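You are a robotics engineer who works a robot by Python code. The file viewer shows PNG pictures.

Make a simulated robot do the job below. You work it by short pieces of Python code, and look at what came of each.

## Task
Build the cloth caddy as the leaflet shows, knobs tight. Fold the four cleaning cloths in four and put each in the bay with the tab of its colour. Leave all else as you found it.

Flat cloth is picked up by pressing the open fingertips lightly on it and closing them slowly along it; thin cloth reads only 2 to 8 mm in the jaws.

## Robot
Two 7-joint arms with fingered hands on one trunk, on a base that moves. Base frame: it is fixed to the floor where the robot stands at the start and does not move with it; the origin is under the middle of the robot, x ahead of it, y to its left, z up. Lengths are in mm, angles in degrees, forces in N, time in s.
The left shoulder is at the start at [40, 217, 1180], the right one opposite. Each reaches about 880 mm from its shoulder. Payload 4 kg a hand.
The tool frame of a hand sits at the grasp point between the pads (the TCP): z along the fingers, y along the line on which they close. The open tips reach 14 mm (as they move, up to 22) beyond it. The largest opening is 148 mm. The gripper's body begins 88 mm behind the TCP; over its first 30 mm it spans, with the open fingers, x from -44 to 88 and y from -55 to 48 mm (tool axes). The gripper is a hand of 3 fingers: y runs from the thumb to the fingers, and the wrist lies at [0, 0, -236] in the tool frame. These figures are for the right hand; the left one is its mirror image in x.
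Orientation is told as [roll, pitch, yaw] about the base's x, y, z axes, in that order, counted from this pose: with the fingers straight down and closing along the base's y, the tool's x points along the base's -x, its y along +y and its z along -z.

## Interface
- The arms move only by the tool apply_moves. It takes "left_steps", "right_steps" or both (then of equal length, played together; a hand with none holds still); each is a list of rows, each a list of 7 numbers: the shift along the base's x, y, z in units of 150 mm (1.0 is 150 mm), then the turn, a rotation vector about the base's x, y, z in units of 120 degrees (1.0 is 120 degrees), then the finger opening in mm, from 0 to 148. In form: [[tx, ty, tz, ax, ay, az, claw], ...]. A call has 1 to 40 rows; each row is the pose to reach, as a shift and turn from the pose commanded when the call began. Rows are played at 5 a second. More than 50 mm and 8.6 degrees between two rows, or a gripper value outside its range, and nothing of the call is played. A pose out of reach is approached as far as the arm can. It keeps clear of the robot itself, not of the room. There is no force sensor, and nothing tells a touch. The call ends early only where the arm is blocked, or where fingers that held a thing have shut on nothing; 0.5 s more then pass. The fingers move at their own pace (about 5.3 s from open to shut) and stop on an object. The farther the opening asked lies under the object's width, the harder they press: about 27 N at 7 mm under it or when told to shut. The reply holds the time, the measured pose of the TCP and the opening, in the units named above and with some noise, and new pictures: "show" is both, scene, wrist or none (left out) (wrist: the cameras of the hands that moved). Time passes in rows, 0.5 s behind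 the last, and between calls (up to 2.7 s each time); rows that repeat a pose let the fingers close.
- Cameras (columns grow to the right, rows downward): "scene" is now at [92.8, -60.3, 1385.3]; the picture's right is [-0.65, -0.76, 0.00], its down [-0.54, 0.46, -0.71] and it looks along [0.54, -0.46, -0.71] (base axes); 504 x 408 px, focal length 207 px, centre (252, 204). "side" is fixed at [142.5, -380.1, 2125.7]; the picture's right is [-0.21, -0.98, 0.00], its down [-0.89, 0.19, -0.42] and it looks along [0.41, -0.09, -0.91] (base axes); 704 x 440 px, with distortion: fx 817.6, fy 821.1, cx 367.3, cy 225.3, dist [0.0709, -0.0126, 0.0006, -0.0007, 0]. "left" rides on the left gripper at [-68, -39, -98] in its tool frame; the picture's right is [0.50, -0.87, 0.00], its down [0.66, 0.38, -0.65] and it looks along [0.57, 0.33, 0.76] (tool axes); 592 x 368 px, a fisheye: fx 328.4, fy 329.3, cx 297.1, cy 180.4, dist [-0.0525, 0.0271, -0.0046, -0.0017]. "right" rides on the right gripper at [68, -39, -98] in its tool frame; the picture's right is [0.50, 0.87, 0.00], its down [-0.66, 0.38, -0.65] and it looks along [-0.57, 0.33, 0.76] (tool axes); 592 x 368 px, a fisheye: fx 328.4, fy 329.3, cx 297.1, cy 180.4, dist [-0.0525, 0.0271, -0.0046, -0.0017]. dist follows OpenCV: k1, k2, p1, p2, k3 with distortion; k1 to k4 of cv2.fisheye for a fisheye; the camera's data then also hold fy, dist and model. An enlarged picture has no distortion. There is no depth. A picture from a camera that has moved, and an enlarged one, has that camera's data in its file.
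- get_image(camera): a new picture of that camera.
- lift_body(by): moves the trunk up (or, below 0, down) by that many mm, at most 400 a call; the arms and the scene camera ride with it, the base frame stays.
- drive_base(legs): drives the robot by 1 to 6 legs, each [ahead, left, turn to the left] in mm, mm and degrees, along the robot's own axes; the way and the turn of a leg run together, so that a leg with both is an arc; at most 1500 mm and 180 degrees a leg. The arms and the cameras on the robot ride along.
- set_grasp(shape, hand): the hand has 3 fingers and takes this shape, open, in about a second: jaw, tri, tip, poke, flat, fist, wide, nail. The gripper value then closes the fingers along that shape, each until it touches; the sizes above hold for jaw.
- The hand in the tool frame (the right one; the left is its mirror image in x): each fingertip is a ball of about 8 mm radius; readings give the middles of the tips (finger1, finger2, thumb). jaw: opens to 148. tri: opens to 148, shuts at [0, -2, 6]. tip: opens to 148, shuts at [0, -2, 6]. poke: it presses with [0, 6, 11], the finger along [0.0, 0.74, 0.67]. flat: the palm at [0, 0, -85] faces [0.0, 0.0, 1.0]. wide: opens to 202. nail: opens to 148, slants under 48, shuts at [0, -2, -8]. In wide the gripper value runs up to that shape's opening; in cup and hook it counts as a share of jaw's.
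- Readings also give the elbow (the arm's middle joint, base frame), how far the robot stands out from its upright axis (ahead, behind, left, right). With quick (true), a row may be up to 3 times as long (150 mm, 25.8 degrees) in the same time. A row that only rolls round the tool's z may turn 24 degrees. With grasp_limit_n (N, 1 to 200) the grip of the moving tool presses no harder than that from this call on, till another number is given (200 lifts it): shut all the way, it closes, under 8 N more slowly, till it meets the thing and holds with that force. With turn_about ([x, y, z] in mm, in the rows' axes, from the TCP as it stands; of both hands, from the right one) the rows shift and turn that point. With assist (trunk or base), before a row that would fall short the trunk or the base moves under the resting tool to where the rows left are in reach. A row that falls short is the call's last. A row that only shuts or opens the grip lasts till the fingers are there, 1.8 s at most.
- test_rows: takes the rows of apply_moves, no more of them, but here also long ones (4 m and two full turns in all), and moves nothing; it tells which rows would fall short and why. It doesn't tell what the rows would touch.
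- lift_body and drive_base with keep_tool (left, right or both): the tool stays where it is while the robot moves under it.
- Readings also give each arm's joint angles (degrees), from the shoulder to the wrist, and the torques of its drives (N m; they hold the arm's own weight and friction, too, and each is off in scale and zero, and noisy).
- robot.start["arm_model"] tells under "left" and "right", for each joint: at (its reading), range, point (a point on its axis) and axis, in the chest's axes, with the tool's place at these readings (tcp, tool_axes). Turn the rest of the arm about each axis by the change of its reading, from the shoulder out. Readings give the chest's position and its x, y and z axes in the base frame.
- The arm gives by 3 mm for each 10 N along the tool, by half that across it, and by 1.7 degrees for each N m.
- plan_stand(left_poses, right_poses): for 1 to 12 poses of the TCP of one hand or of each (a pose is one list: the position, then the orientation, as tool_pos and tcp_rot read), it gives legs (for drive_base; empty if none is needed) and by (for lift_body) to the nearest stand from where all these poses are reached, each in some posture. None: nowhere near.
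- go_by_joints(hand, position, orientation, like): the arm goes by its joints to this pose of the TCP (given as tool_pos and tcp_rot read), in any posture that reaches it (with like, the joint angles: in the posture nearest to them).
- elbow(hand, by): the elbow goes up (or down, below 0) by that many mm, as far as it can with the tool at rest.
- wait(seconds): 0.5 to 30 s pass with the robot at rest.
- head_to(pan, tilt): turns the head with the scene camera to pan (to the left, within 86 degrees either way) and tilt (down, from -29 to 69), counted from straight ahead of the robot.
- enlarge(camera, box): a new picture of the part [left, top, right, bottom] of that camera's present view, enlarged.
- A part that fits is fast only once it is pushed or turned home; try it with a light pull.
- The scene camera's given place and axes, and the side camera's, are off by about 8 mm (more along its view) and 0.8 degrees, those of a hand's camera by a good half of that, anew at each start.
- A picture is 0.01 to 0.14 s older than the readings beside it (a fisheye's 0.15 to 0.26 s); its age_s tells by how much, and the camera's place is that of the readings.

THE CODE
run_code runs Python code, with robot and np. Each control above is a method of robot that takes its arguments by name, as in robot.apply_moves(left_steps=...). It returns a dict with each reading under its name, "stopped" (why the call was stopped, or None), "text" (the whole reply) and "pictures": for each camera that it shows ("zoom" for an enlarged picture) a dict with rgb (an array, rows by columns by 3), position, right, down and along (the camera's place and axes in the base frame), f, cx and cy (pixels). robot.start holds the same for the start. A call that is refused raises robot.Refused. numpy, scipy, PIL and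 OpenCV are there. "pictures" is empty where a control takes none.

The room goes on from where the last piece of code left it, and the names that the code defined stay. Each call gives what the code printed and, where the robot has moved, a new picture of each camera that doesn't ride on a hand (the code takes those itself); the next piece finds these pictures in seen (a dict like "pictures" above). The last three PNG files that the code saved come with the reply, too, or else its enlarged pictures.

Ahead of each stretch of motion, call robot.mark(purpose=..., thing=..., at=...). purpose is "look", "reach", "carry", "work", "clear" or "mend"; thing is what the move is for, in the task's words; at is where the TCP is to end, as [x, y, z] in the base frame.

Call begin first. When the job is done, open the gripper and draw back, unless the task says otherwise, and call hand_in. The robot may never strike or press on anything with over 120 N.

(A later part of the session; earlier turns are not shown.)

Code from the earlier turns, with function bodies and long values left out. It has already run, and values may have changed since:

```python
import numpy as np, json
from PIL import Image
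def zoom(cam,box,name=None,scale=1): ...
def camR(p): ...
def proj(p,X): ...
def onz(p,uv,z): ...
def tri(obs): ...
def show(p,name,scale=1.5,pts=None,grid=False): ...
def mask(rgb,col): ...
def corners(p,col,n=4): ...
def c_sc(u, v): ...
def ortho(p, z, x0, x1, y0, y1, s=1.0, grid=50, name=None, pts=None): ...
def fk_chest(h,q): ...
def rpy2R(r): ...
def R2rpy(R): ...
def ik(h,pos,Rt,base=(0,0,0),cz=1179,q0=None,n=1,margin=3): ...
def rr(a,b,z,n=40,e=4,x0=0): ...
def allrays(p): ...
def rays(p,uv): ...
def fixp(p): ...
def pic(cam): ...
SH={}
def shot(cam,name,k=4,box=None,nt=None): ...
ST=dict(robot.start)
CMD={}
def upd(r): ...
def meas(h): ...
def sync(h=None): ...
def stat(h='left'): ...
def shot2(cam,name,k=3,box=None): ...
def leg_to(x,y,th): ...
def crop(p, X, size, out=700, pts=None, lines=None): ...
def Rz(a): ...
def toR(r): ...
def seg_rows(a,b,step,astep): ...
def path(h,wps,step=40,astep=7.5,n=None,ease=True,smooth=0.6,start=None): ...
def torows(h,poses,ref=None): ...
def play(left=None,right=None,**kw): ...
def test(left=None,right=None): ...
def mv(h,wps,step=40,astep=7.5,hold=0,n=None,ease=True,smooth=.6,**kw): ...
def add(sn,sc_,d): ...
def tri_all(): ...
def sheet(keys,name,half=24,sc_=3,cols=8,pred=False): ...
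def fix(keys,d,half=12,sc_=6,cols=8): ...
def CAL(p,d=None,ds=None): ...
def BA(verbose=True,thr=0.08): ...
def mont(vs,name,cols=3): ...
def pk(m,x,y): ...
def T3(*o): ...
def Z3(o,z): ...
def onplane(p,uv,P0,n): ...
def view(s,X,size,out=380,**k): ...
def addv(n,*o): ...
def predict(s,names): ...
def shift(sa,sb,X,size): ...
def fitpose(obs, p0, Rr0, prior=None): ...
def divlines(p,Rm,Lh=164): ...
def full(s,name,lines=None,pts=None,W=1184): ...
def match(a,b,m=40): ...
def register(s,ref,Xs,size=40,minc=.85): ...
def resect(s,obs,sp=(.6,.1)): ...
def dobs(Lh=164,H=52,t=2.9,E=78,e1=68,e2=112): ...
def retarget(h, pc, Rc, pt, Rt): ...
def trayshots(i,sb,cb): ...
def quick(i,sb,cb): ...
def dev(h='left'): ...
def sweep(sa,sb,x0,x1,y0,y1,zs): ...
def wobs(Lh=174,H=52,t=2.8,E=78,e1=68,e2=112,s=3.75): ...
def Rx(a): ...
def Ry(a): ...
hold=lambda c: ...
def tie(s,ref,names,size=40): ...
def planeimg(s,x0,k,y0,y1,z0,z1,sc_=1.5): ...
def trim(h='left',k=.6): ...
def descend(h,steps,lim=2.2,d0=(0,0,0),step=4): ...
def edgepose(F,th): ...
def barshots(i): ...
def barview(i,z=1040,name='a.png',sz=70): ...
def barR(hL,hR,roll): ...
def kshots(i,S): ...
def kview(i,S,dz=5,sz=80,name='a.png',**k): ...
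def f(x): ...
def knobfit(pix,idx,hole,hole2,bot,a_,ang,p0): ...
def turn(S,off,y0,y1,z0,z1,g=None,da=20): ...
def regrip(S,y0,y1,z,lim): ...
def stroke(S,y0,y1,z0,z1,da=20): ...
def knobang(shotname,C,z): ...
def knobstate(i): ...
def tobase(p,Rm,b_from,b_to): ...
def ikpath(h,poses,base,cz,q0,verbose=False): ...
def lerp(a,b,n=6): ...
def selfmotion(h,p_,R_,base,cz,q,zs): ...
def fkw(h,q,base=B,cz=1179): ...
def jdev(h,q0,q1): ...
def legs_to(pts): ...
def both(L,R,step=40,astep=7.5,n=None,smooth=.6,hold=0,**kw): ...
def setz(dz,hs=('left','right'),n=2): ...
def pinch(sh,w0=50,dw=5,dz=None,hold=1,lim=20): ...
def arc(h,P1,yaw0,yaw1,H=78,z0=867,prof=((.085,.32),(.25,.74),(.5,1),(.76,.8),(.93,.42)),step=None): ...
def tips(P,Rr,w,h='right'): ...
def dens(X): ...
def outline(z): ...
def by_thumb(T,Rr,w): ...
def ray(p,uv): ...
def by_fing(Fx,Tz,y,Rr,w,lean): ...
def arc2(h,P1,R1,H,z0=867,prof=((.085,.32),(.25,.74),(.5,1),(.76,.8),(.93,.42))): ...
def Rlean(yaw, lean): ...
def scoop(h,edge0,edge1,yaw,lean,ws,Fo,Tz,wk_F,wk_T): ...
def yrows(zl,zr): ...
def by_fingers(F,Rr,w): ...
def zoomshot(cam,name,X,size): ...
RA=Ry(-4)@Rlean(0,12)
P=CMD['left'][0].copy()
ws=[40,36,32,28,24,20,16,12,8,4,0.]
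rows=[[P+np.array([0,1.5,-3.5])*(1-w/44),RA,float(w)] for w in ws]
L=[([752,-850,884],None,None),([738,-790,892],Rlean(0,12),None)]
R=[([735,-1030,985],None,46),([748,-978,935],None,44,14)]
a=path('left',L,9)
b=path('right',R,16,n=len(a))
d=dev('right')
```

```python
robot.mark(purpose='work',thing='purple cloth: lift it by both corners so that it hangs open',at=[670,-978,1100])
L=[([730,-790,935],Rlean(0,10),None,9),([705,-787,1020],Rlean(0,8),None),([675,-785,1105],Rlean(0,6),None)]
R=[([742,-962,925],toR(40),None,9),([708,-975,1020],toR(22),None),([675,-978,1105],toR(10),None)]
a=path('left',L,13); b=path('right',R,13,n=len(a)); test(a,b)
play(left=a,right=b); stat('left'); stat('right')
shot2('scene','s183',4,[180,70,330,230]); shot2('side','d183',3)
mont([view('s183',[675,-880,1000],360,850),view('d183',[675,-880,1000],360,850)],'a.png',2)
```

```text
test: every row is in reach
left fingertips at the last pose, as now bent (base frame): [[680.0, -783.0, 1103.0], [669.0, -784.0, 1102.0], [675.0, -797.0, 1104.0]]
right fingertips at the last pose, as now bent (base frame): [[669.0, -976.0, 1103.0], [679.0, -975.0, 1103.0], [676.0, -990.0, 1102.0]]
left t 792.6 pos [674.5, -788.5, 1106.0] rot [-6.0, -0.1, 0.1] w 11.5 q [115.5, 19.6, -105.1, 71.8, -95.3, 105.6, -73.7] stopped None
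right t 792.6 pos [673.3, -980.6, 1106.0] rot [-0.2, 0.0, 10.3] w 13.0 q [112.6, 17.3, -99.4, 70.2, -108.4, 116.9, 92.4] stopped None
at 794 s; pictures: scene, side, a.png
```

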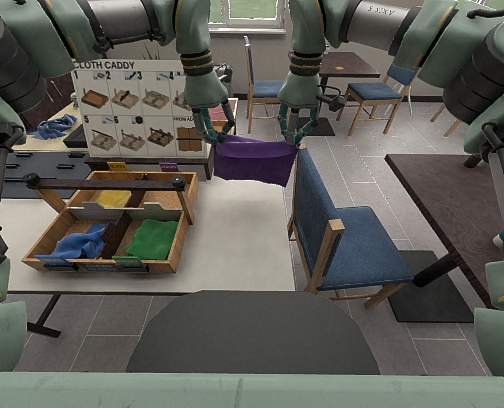

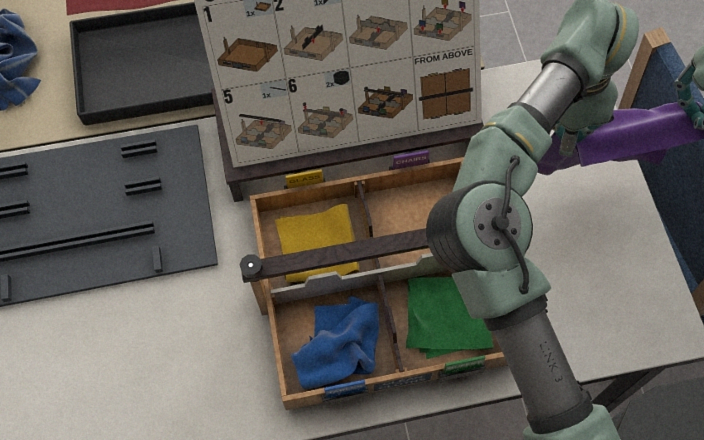

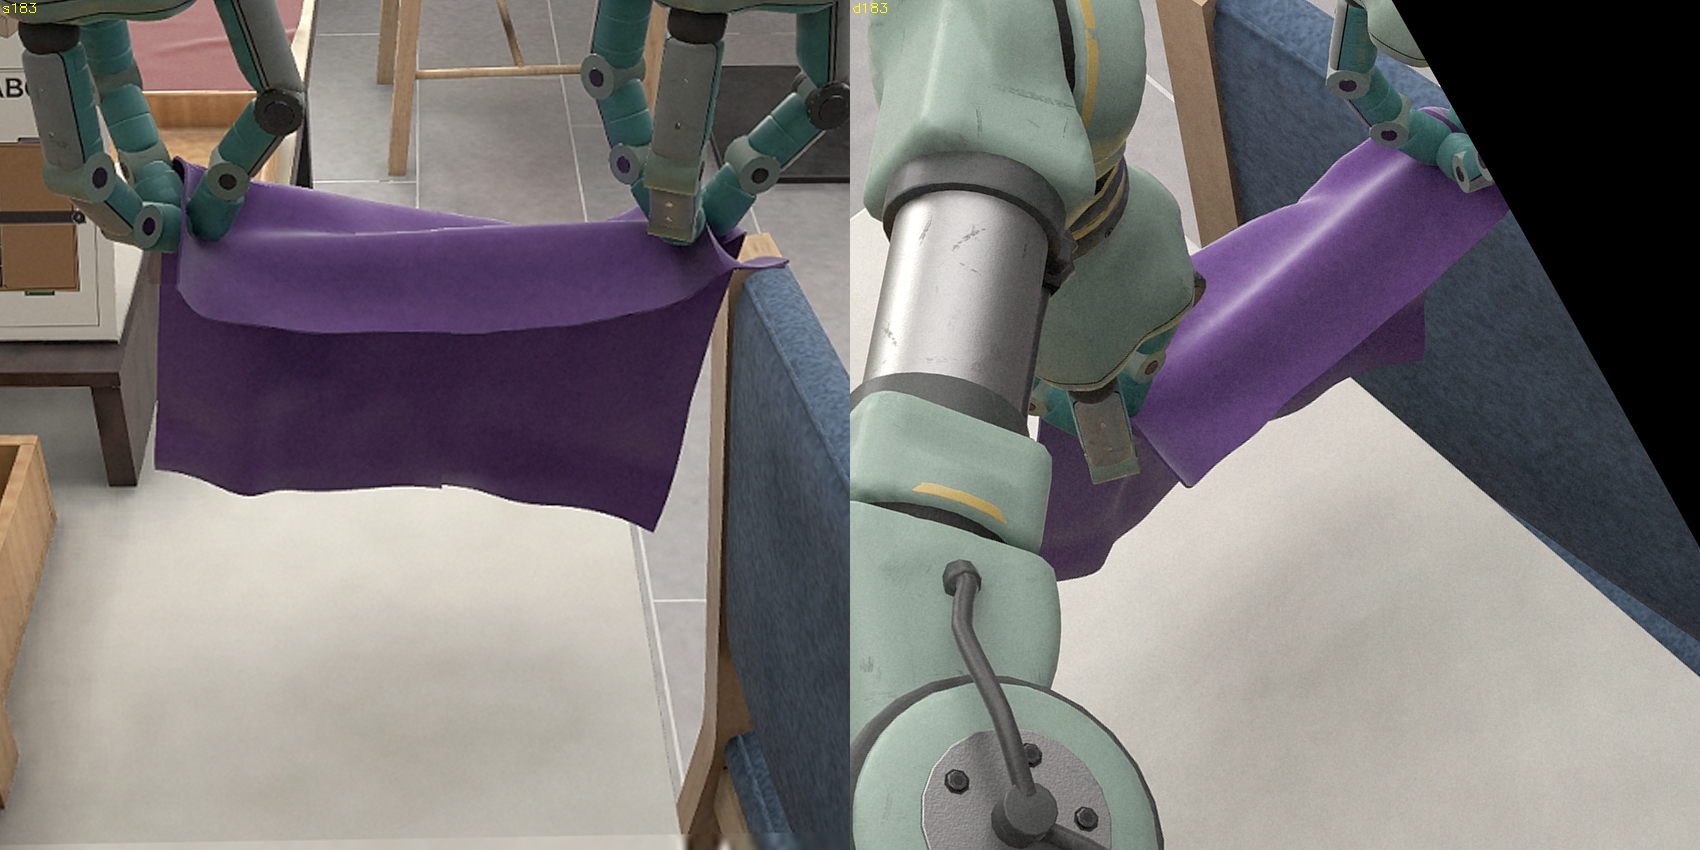

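```python
X,e=T3(('a',654,531),('a',1424,360)); print(X,e, Z3(('a',156,468),X[2]))
L=[([668,-781,1062],Rlean(0,4),None),([612,-781,1003],None,None),([562,-781,953],None,None),([505,-781,900],Rlean(0,2),None),([445,-781,874],None,None)]
R=[([668,-977,1062],toR(8),None),([612,-977,1003],None,None),([562,-977,953],None,None),([505,-977,900],toR(5),None),([445,-977,874],None,None)]
a=path('left',L,14); b=path('right',R,14,n=len(a)); test(a,b)
robot.mark(purpose='work',thing='purple cloth: lay it out flat',at=[445,-977,874])
play(left=a,right=b); stat('left'); stat('right')
shot2('scene','s184',3,[150,150,380,320]); shot2('side','d184',3)
a_=ortho(CAL(SH['s184']),853,350,750,-1060,-690,2.2,50); b_=ortho(CAL(SH['d184']),853,350,750,-1060,-690,2.2,50)
Image.fromarray(np.hstack([a_,b_])).save('b.png')
```

```text
[ 688.18 -987.06  925.16] [0.6, 0.6] [ 733.3  -749.42  925.16]
test: every row is in reach
left fingertips at the last pose, as now bent (base frame): [[449.0, -779.0, 873.0], [439.0, -779.0, 872.0], [445.0, -793.0, 871.0]]
right fingertips at the last pose, as now bent (base frame): [[439.0, -975.0, 872.0], [449.0, -974.0, 872.0], [445.0, -989.0, 870.0]]
left t 799.5 pos [445.7, -784.9, 876.0] rot [-2.4, -0.3, 0.1] w 11.5 q [94.1, 29.8, -109.3, 132.9, -125.6, 86.5, -11.0] stopped None
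right t 799.5 pos [444.5, -978.7, 875.6] rot [0.2, -0.1, 5.2] w 12.8 q [84.7, 30.0, -98.0, 132.1, -133.0, 102.8, 155.5] stopped None
at 800 s; pictures: scene, side, b.png
```

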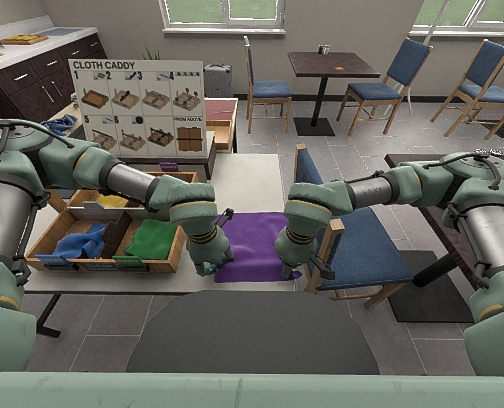

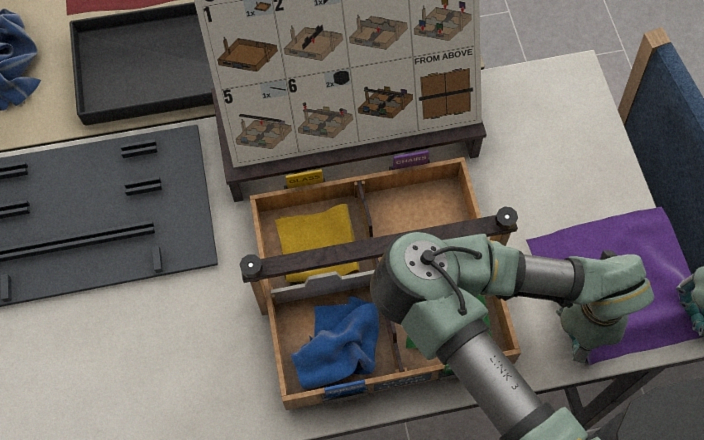

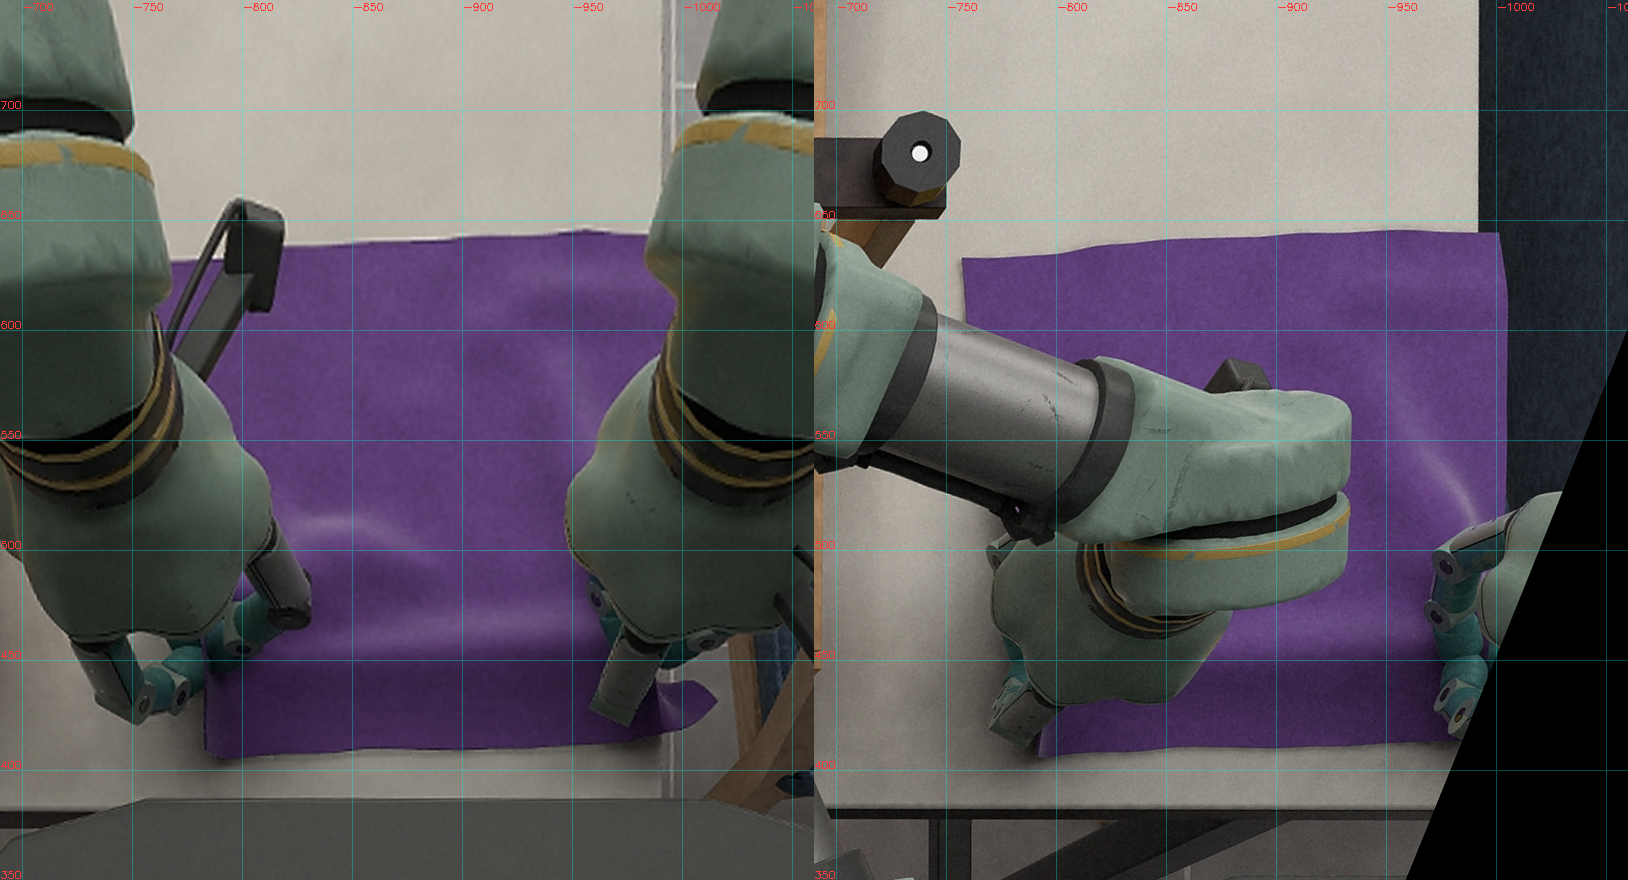

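```python
robot.mark(purpose='clear',thing='purple cloth, laid flat',at=[430,-975,930])
both([([443,-779,872],None,24),([443,-772,876],None,48)],[([443,-977,872],None,24),([443,-977,876],None,48)],n=9)
both([([443,-772,905],None,60),([440,-785,940],Rlean(45,0),80)],[([443,-977,905],None,60),([440,-975,940],Rlean(50,0),80)],step=14)
legs=legs_to([(-15,-880,0)])
r=upd(robot.drive_base(legs=legs,keep_tool='both')); print(r['stopped'],ST['robot x, y, heading']); sync(); B=Bn=tuple(ST['robot x, y, heading']); stat('left'); stat('right')
shot2('scene','s185',3,[150,150,380,320]); shot2('side','d185',3); shot2('left','l185',2); shot2('right','r185',2)
a_=ortho(CAL(SH['s185']),853,350,700,-1060,-710,2.4,50); b_=ortho(CAL(SH['d185']),853,350,700,-1060,-710,2.4,50)
Image.fromarray(np.hstack([a_,b_])).save('b.png')
a_=ortho(CAL(SH['l185']),853,350,520,-890,-720,4.5,10); b_=ortho(CAL(SH['r185']),853,350,520,-1060,-890,4.5,10)
Image.fromarray(np.hstack([a_,b_])).save('a.png')
```

```text
left t 802.7 pos [442.5, -774.0, 876.9] rot [-2.1, 0.0, 0.2] w 47.5 q [94.4, 31.5, -109.8, 134.0, -125.6, 86.7, -11.5] stopped None
right t 802.7 pos [442.9, -979.5, 876.2] rot [-0.1, 0.2, 5.2] w 46.5 q [84.7, 29.9, -97.9, 132.2, -132.8, 103.1, 155.5] stopped None
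left t 805.6 pos [440.1, -787.2, 941.0] rot [0.0, 0.0, 44.9] w 79.0 q [96.5, 29.4, -97.4, 134.2, -119.8, 100.0, 28.7] stopped None
right t 805.6 pos [439.5, -977.7, 940.2] rot [-0.1, 0.0, 50.0] w 79.2 q [97.2, 29.3, -98.3, 134.2, -119.4, 98.9, 113.9] stopped None
[[102.0, -882.0], [79.0, -882.0], [55.0, -881.0], [32.0, -881.0], [8.0, -880.0], [-15.0, -880.0]]
None [-17.1, -880.2, 0.2]
left t 808.6 pos [441.6, -787.5, 940.0] rot [0.2, 0.1, 44.9] w 79.0 q [97.9, 27.1, -100.5, 108.8, -115.4, 97.6, 5.6] stopped None
right t 808.6 pos [441.4, -977.1, 939.9] rot [-0.1, 0.0, 50.0] w 79.2 q [98.3, 28.5, -101.0, 110.0, -115.4, 97.1, 91.3] stopped None
at 809 s; pictures: scene, side, b.png, a.png
```

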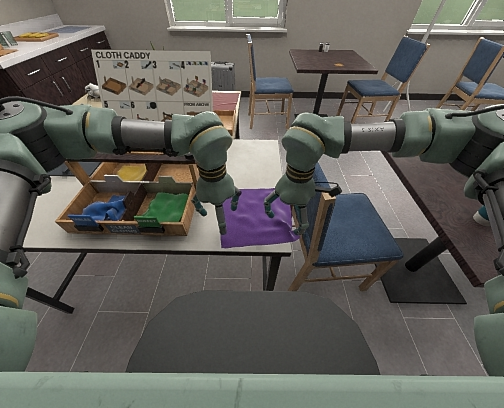

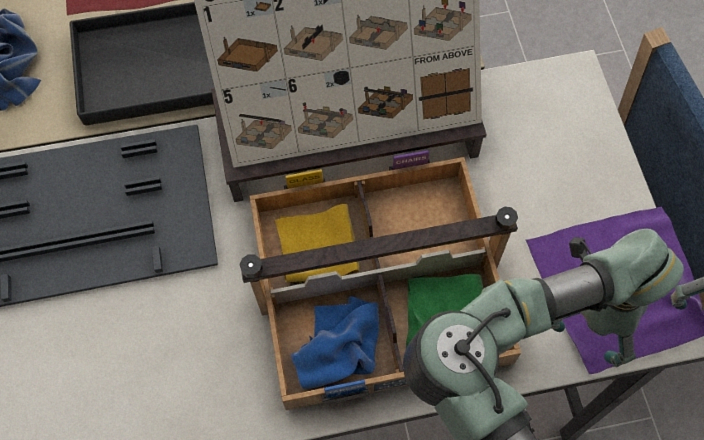

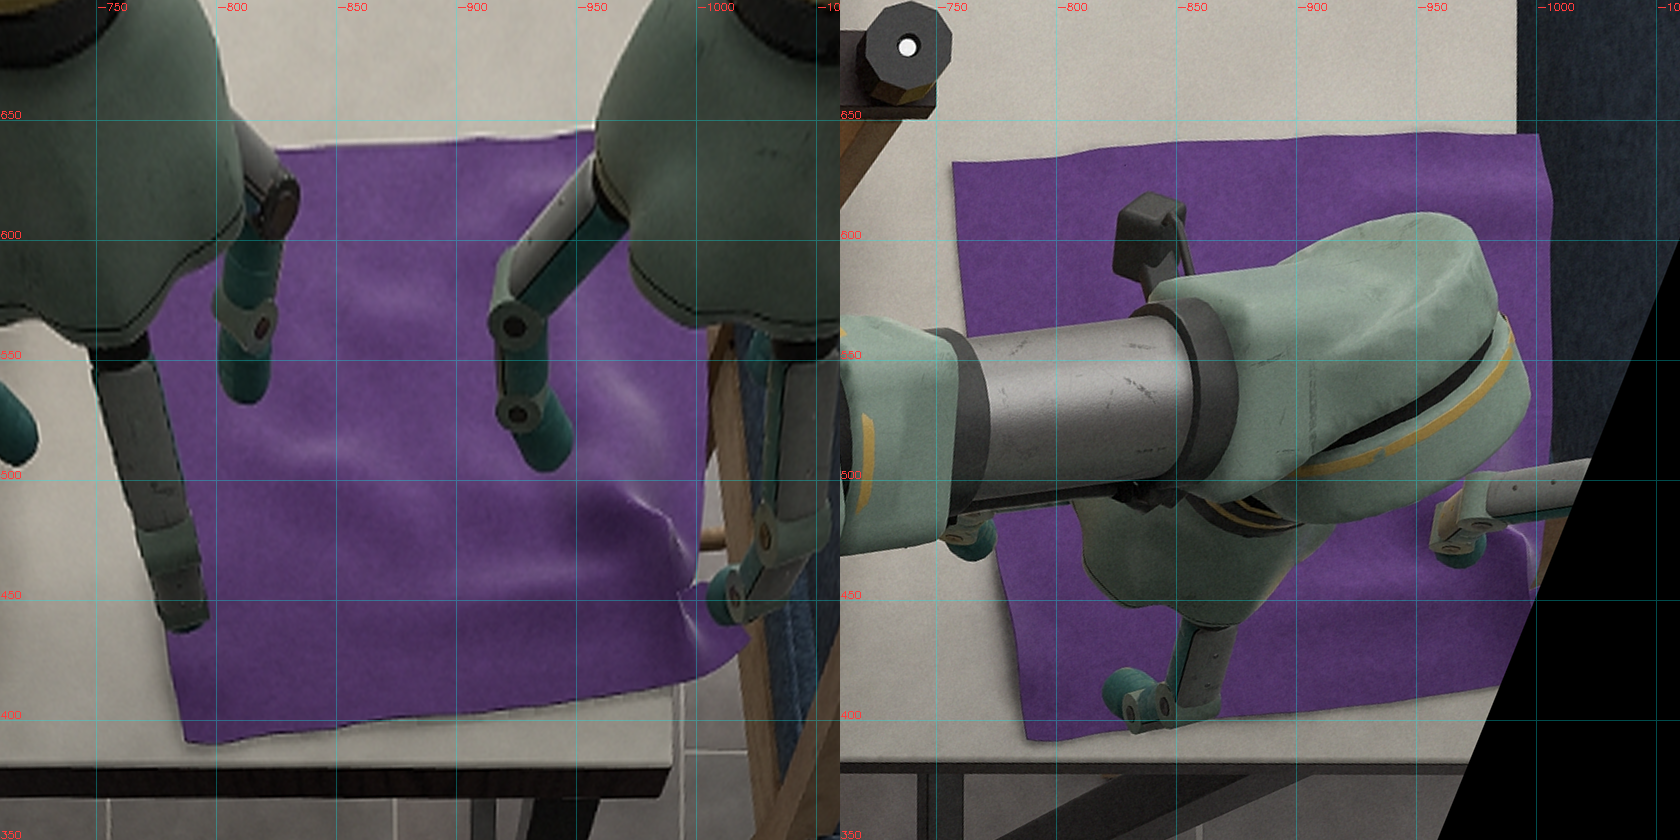

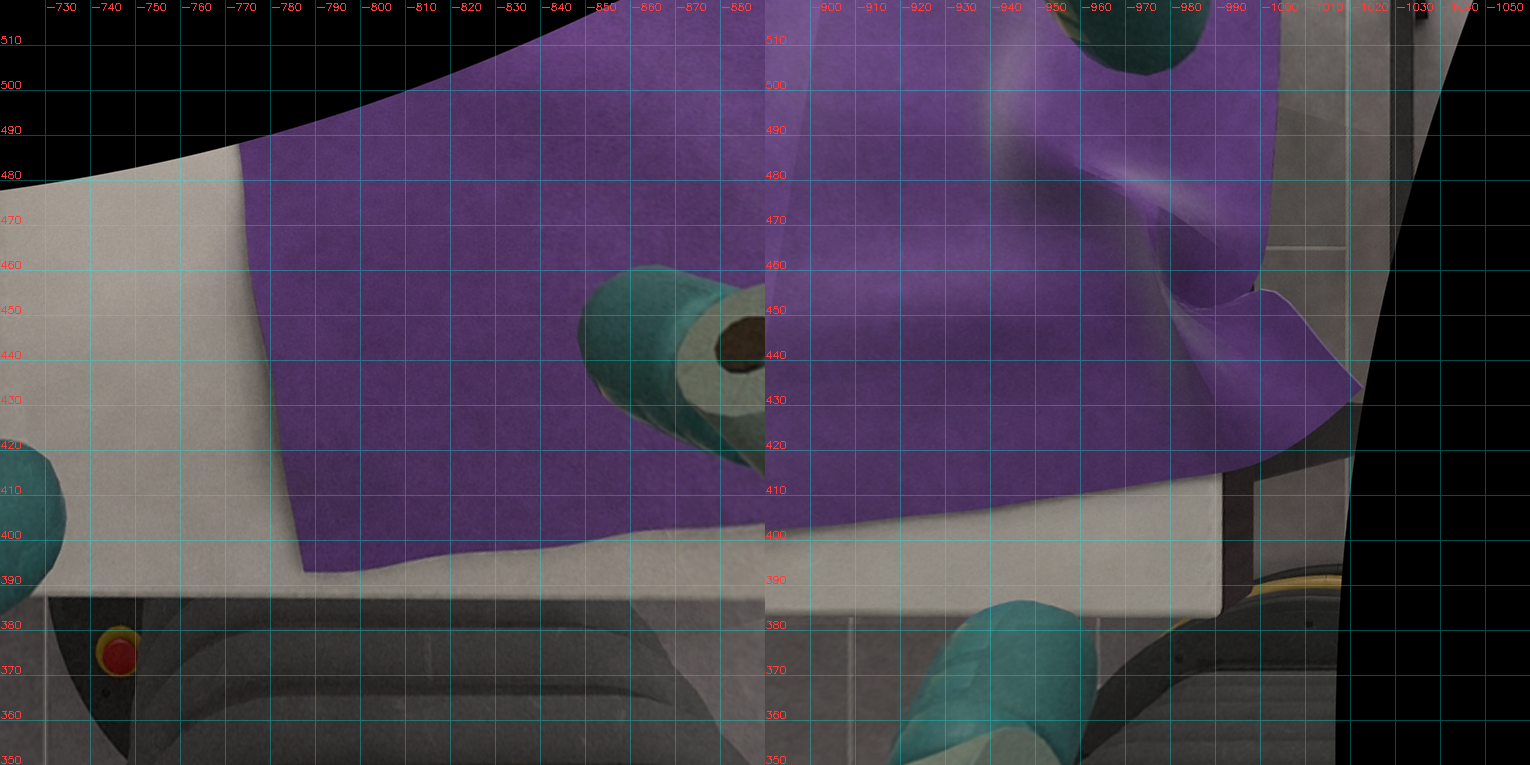

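```python
N=21
SL=scoop('left',[385,-812],[385,-799],90,23,list(np.linspace(81,0,N)),[6,12,12],[868,857.3,857.3],[0,22,108],[0,24,108])
SR=scoop('right',[383,-972],[383,-963],90,23,list(np.linspace(101,0,N)),[6,12,12],[868,856.5,856.5],[0,22,108],[0,24,108])
L=[(SL[0][0]+[0,0,50],SL[0][1],81),(SL[0][0]+[0,0,8],None,None,12),(SL[0][0],None,None,4)]
R=[(SR[0][0]+[0,0,55],SR[0][1],101),(SR[0][0]+[0,0,8],None,None,12),(SR[0][0],None,None,4)]
a=path('left',L,18); b=path('right',R,18,n=len(a)); test(a+SL,b+SR)
robot.mark(purpose='reach',thing='purple cloth: its two near corners',at=[float(v) for v in SR[0][0].round()])
play(left=a,right=b); stat('left'); stat('right'); dl,dr=dev('left'),dev('right')
shot2('right','r186',2); shot2('left','l186',2)
full('l186','a.png',W=850); full('r186','c.png',W=850); Image.fromarray(np.hstack([np.array(Image.open('a.png')),np.array(Image.open('c.png'))])).save('a.png')
```

```text
test: every row is in reach
left fingertips at the last pose, as now bent (base frame): [[360.0, -758.0, 856.0], [360.0, -840.0, 856.0], [426.0, -799.0, 884.0]]
right fingertips at the last pose, as now bent (base frame): [[358.0, -1005.0, 856.0], [358.0, -922.0, 856.0], [424.0, -963.0, 884.0]]
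left t 812.0 pos [391.9, -812.1, 845.4] rot [-23.0, -0.1, 89.8] w 81.0 q [85.0, 21.5, -110.2, 131.6, -162.8, 104.7, 82.7] stopped None
right t 812.0 pos [395.2, -972.3, 840.5] rot [-23.0, 0.0, 90.1] w 99.8 q [93.3, 22.7, -121.9, 133.4, -158.9, 91.9, 93.9] stopped None
dev [-1.1 -0.1  1.5] [ 0.1 -0.  -0.2] tq [13.0, 0.3, 4.75, 1.4, -0.35, -0.09, 0.04]
dev [-0.4 -0.3  1.3] [ 0.  -0.   0.1] tq [17.4, -0.61, 6.01, 0.28, -0.4, 0.06, 0.29]
at 812 s; pictures: scene, side, c.png, a.png
```

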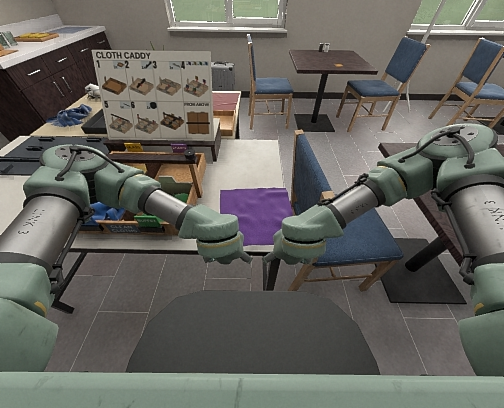

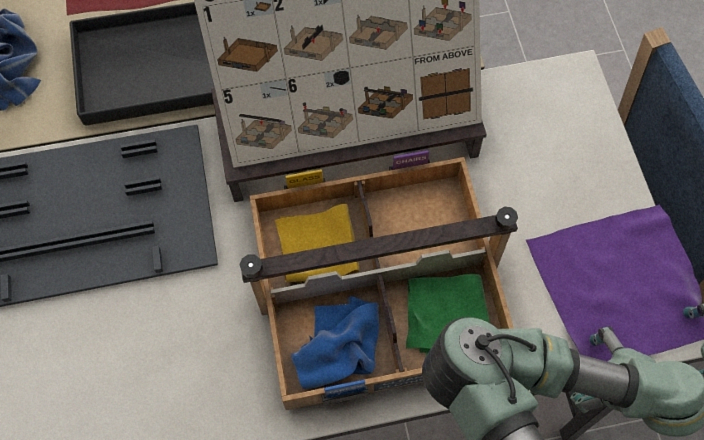

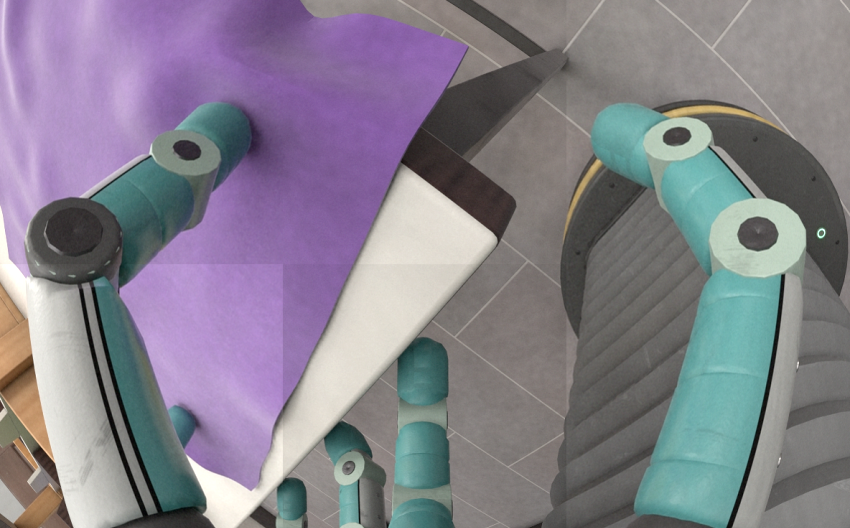

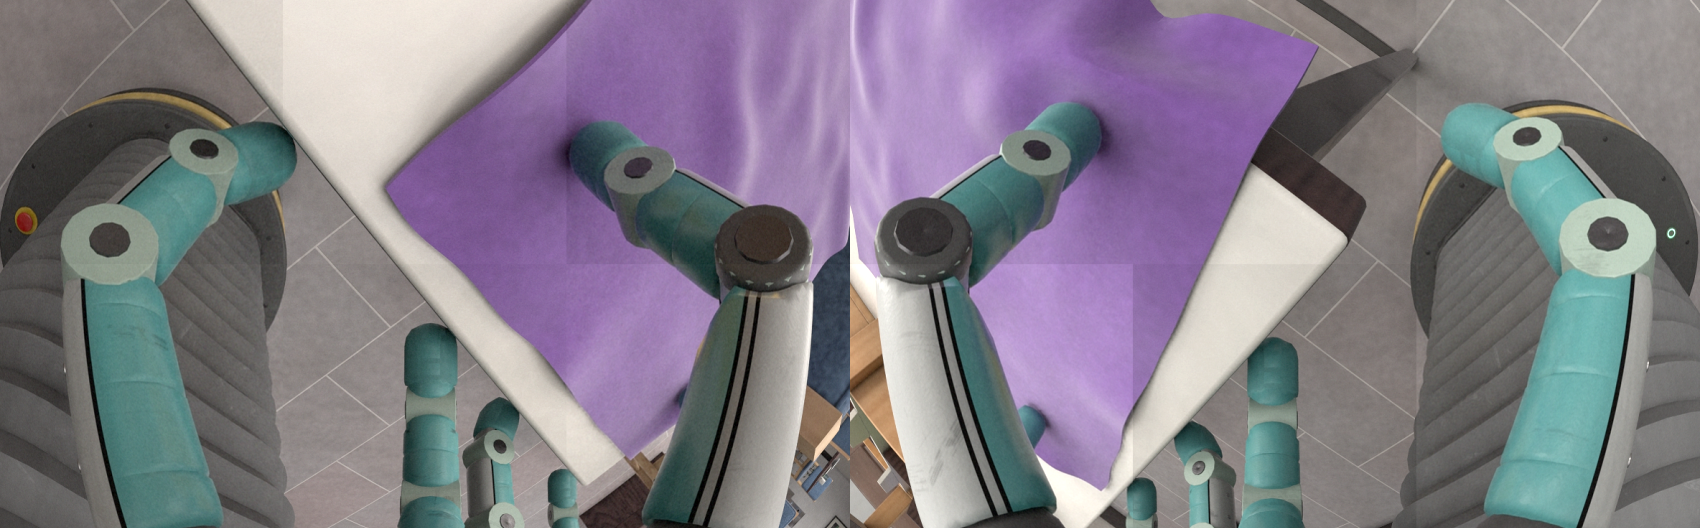

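```python
robot.mark(purpose='work',thing='purple cloth: pinch its two near corners',at=[float(v) for v in SR[-1][0].round()])
play(left=SL[1:],right=SR[1:],grasp_limit_n=20); stat('left'); stat('right'); dev('left'); dev('right')
shot2('scene','s187',3,[150,150,380,320]); shot2('right','r187',2); shot2('left','l187',2); shot2('side','d187',3)
full('l187','a.png',W=850); full('r187','c.png',W=850); Image.fromarray(np.hstack([np.array(Image.open('a.png')),np.array(Image.open('c.png'))])).save('a.png')
a=ortho(CAL(SH['s187']),853,320,680,-1080,-710,2.2,50); b=ortho(CAL(SH['d187']),853,320,680,-1080,-710,2.2,50)
Image.fromarray(np.hstack([a,b])).save('b.png')
```

```text
left t 817.3 pos [379.7, -798.8, 870.9] rot [-23.0, 0.0, 90.2] w 11.2 q [87.9, 23.4, -108.8, 136.8, -161.2, 107.6, 83.3] stopped None
right t 817.3 pos [378.0, -963.0, 870.8] rot [-22.9, 0.0, 90.1] w 16.2 q [96.3, 21.0, -118.6, 137.7, -155.9, 96.3, 95.1] stopped None
dev [-0.6  0.2  0.5] [-0.   0.   0.2] tq [14.23, 0.44, 5.02, 1.05, -0.32, 0.14, 0.08]
dev [-0.3  0.   0.4] [-0.   0.1  0.1] tq [18.09, -0.08, 6.3, 1.5, -0.4, 0.17, 0.29]
at 817 s; pictures: scene, side, c.png, a.png, b.png
```

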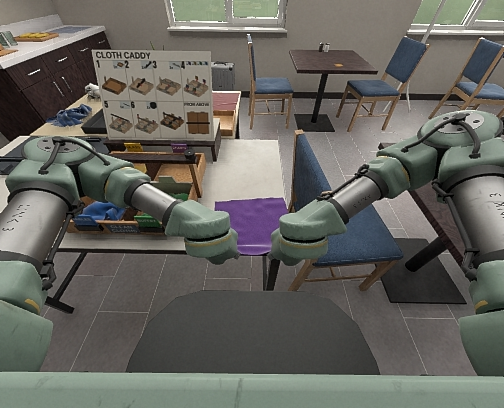

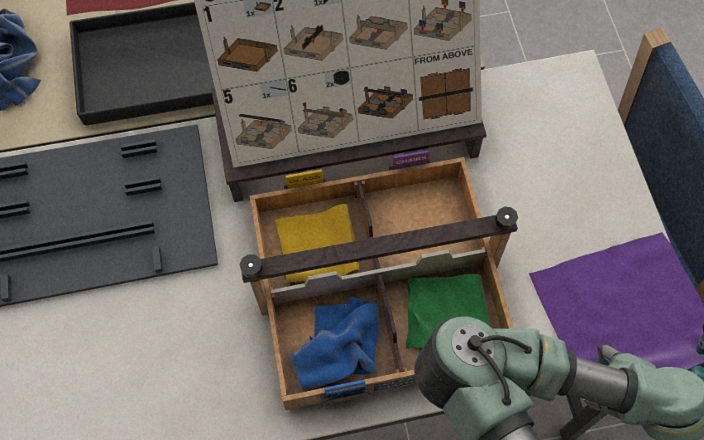

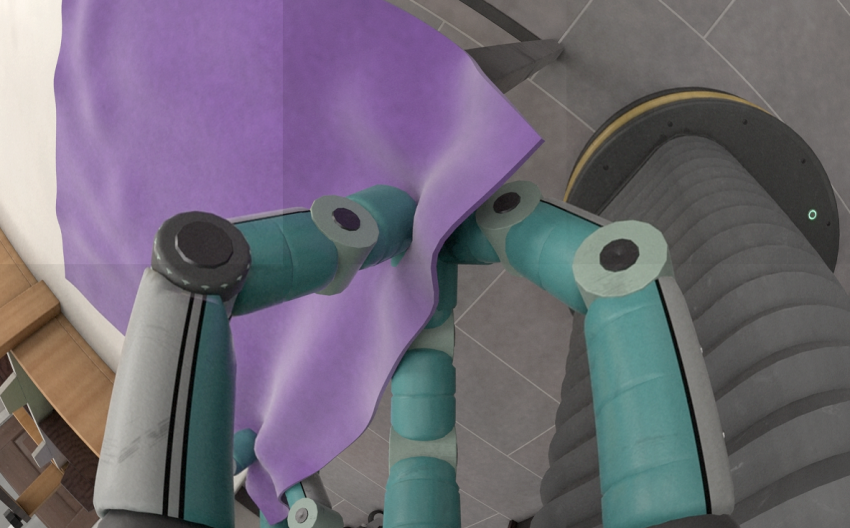

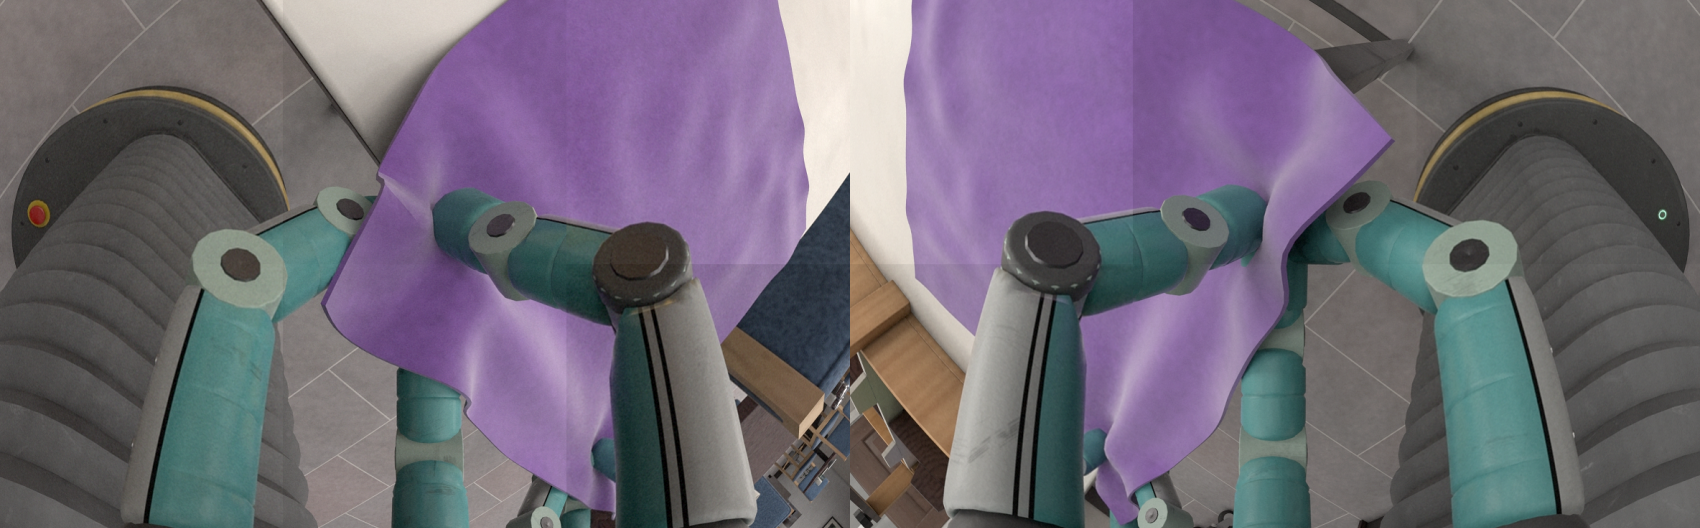

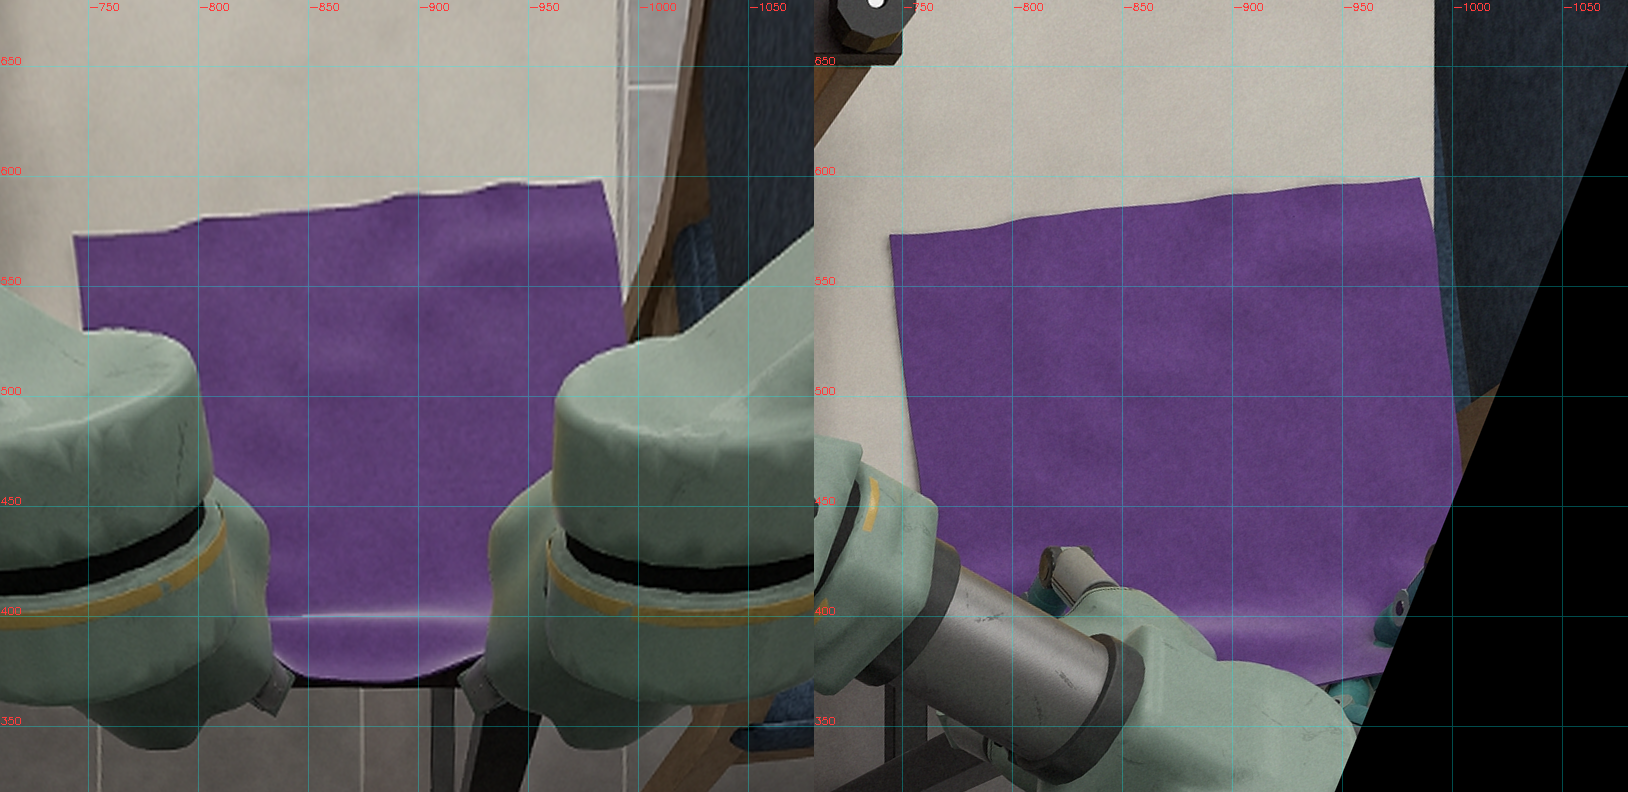

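```python
robot.mark(purpose='work',thing='purple cloth: draw it into place and fold it in half',at=[495,-963,880])
L=[([344,-799,893],Rlean(84,6),None)]; R=[([320,-962,895],Rlean(84,6),None)]
a=path('left',L,8,3); b=path('right',R,8,3); n=max(len(a),len(b)); a=path('left',L,n=n); b=path('right',R,n=n); test(a,b)
play(left=a,right=b); stat('left'); stat('right')
shot2('scene','s188',3,[150,150,380,320]); shot2('side','d188',3)
a=ortho(CAL(SH['s188']),853,320,680,-1080,-710,2.2,50); b=ortho(CAL(SH['d188']),853,320,680,-1080,-710,2.2,50)
Image.fromarray(np.hstack([a,b])).save('b.png')
```

```text
test: every row is in reach
left fingertips at the last pose, as now bent (base frame): [[340.0, -794.0, 891.0], [339.0, -805.0, 890.0], [353.0, -800.0, 891.0]]
right fingertips at the last pose, as now bent (base frame): [[315.0, -968.0, 893.0], [317.0, -957.0, 894.0], [330.0, -963.0, 895.0]]
left t 819.8 pos [343.7, -799.3, 893.5] rot [-6.1, 0.1, 84.0] w 11.2 q [88.4, 26.7, -99.2, 133.1, -136.0, 102.4, 69.4] stopped None
right t 819.8 pos [319.8, -962.0, 895.4] rot [-6.0, 0.1, 84.0] w 12.8 q [95.9, 23.9, -107.9, 137.6, -131.7, 94.4, 93.1] stopped None
at 820 s; pictures: scene, side, b.png
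```

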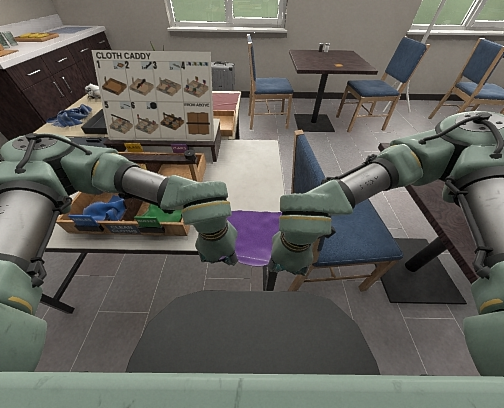

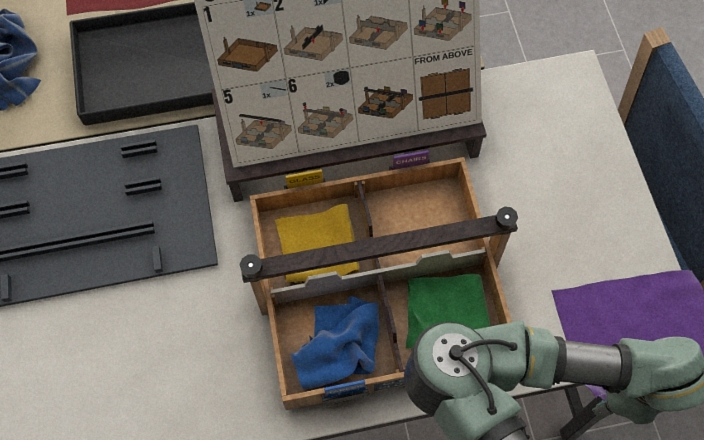

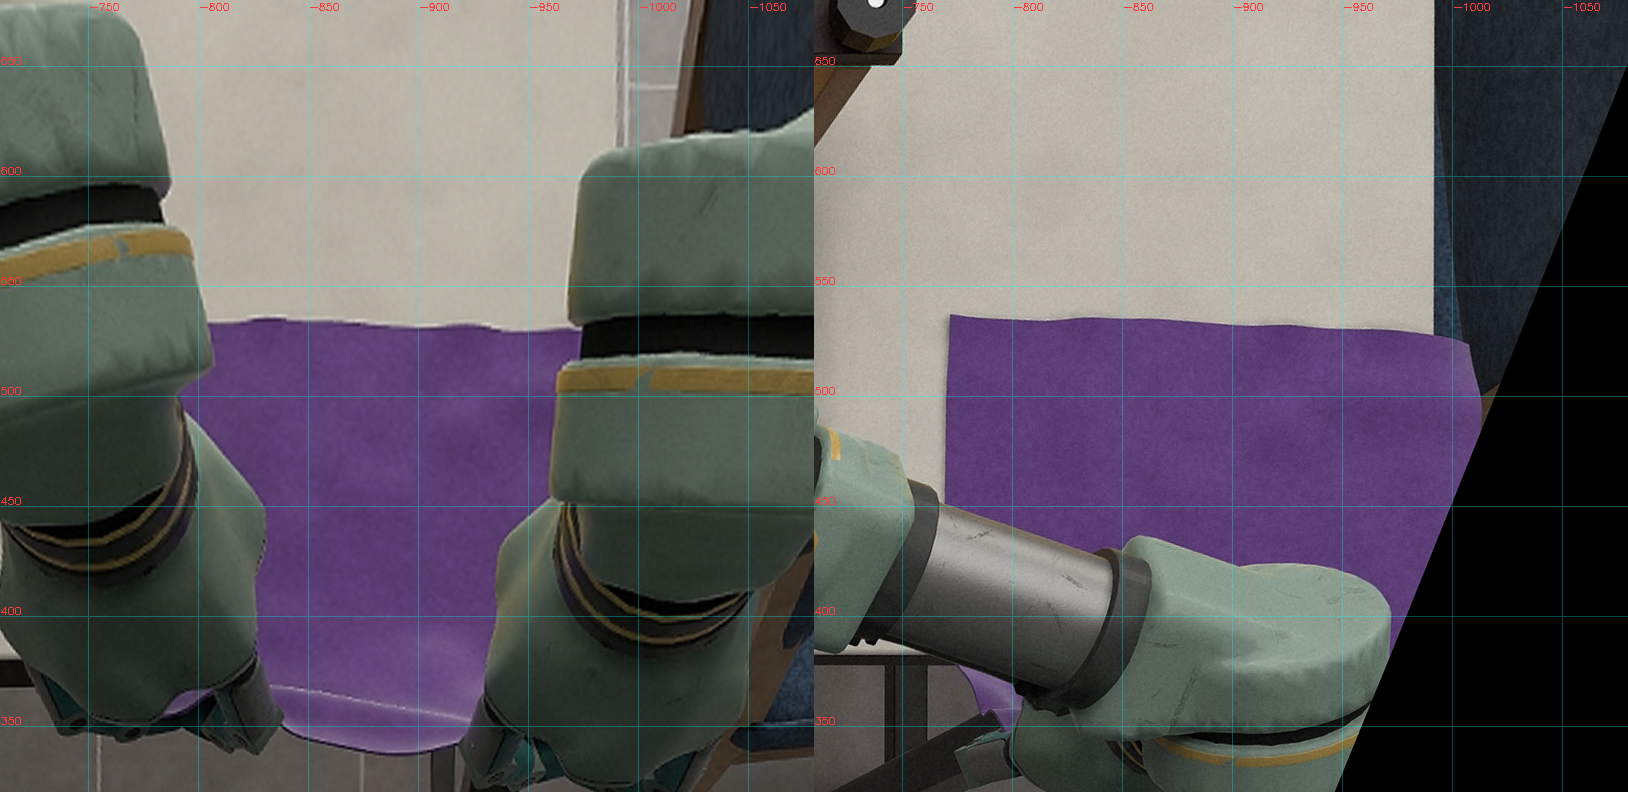

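```python
L=[([368,-799,913],Rlean(86,2),None),([412,-801,924],Rlean(88,-4),None),([455,-802,908],Rlean(90,-10),None),([482,-803,881],Rlean(91,-15),None)]
R=[([350,-962,924],Rlean(86,2),None),([405,-964,941],Rlean(88,-4),None),([461,-966,918],Rlean(90,-10),None),([494,-967,880],Rlean(91,-15),None)]
b=path('right',R,11); a=path('left',L,11,n=len(b)); test(a,b)
play(left=a,right=b); stat('left'); stat('right')
shot2('scene','s189',3,[150,150,380,320]); shot2('right','r189',2); shot2('left','l189',2)
a=ortho(CAL(SH['l189']),854,370,570,-900,-730,4,25); b=ortho(CAL(SH['r189']),854,370,570,-1060,-890,4,25)
Image.fromarray(np.hstack([a,b])).save('b.png'); mont([view('s189',[460,-890,860],320,800)],'a.png',1)
```

```text
test: every row is in reach
left fingertips at the last pose, as now bent (base frame): [[477.0, -798.0, 881.0], [477.0, -809.0, 880.0], [489.0, -803.0, 876.0]]
right fingertips at the last pose, as now bent (base frame): [[489.0, -972.0, 879.0], [490.0, -962.0, 879.0], [501.0, -967.0, 875.0]]
left t 824.7 pos [481.6, -803.2, 880.9] rot [15.0, 0.2, 90.9] w 11.0 q [88.0, 18.3, -99.3, 80.3, -110.1, 104.8, 28.2] stopped None
right t 824.7 pos [493.9, -966.7, 880.4] rot [14.9, -0.1, 90.7] w 12.5 q [93.4, 17.8, -109.2, 77.9, -99.8, 97.1, 25.7] stopped None
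at 825 s; pictures: scene, side, b.png, a.png
```

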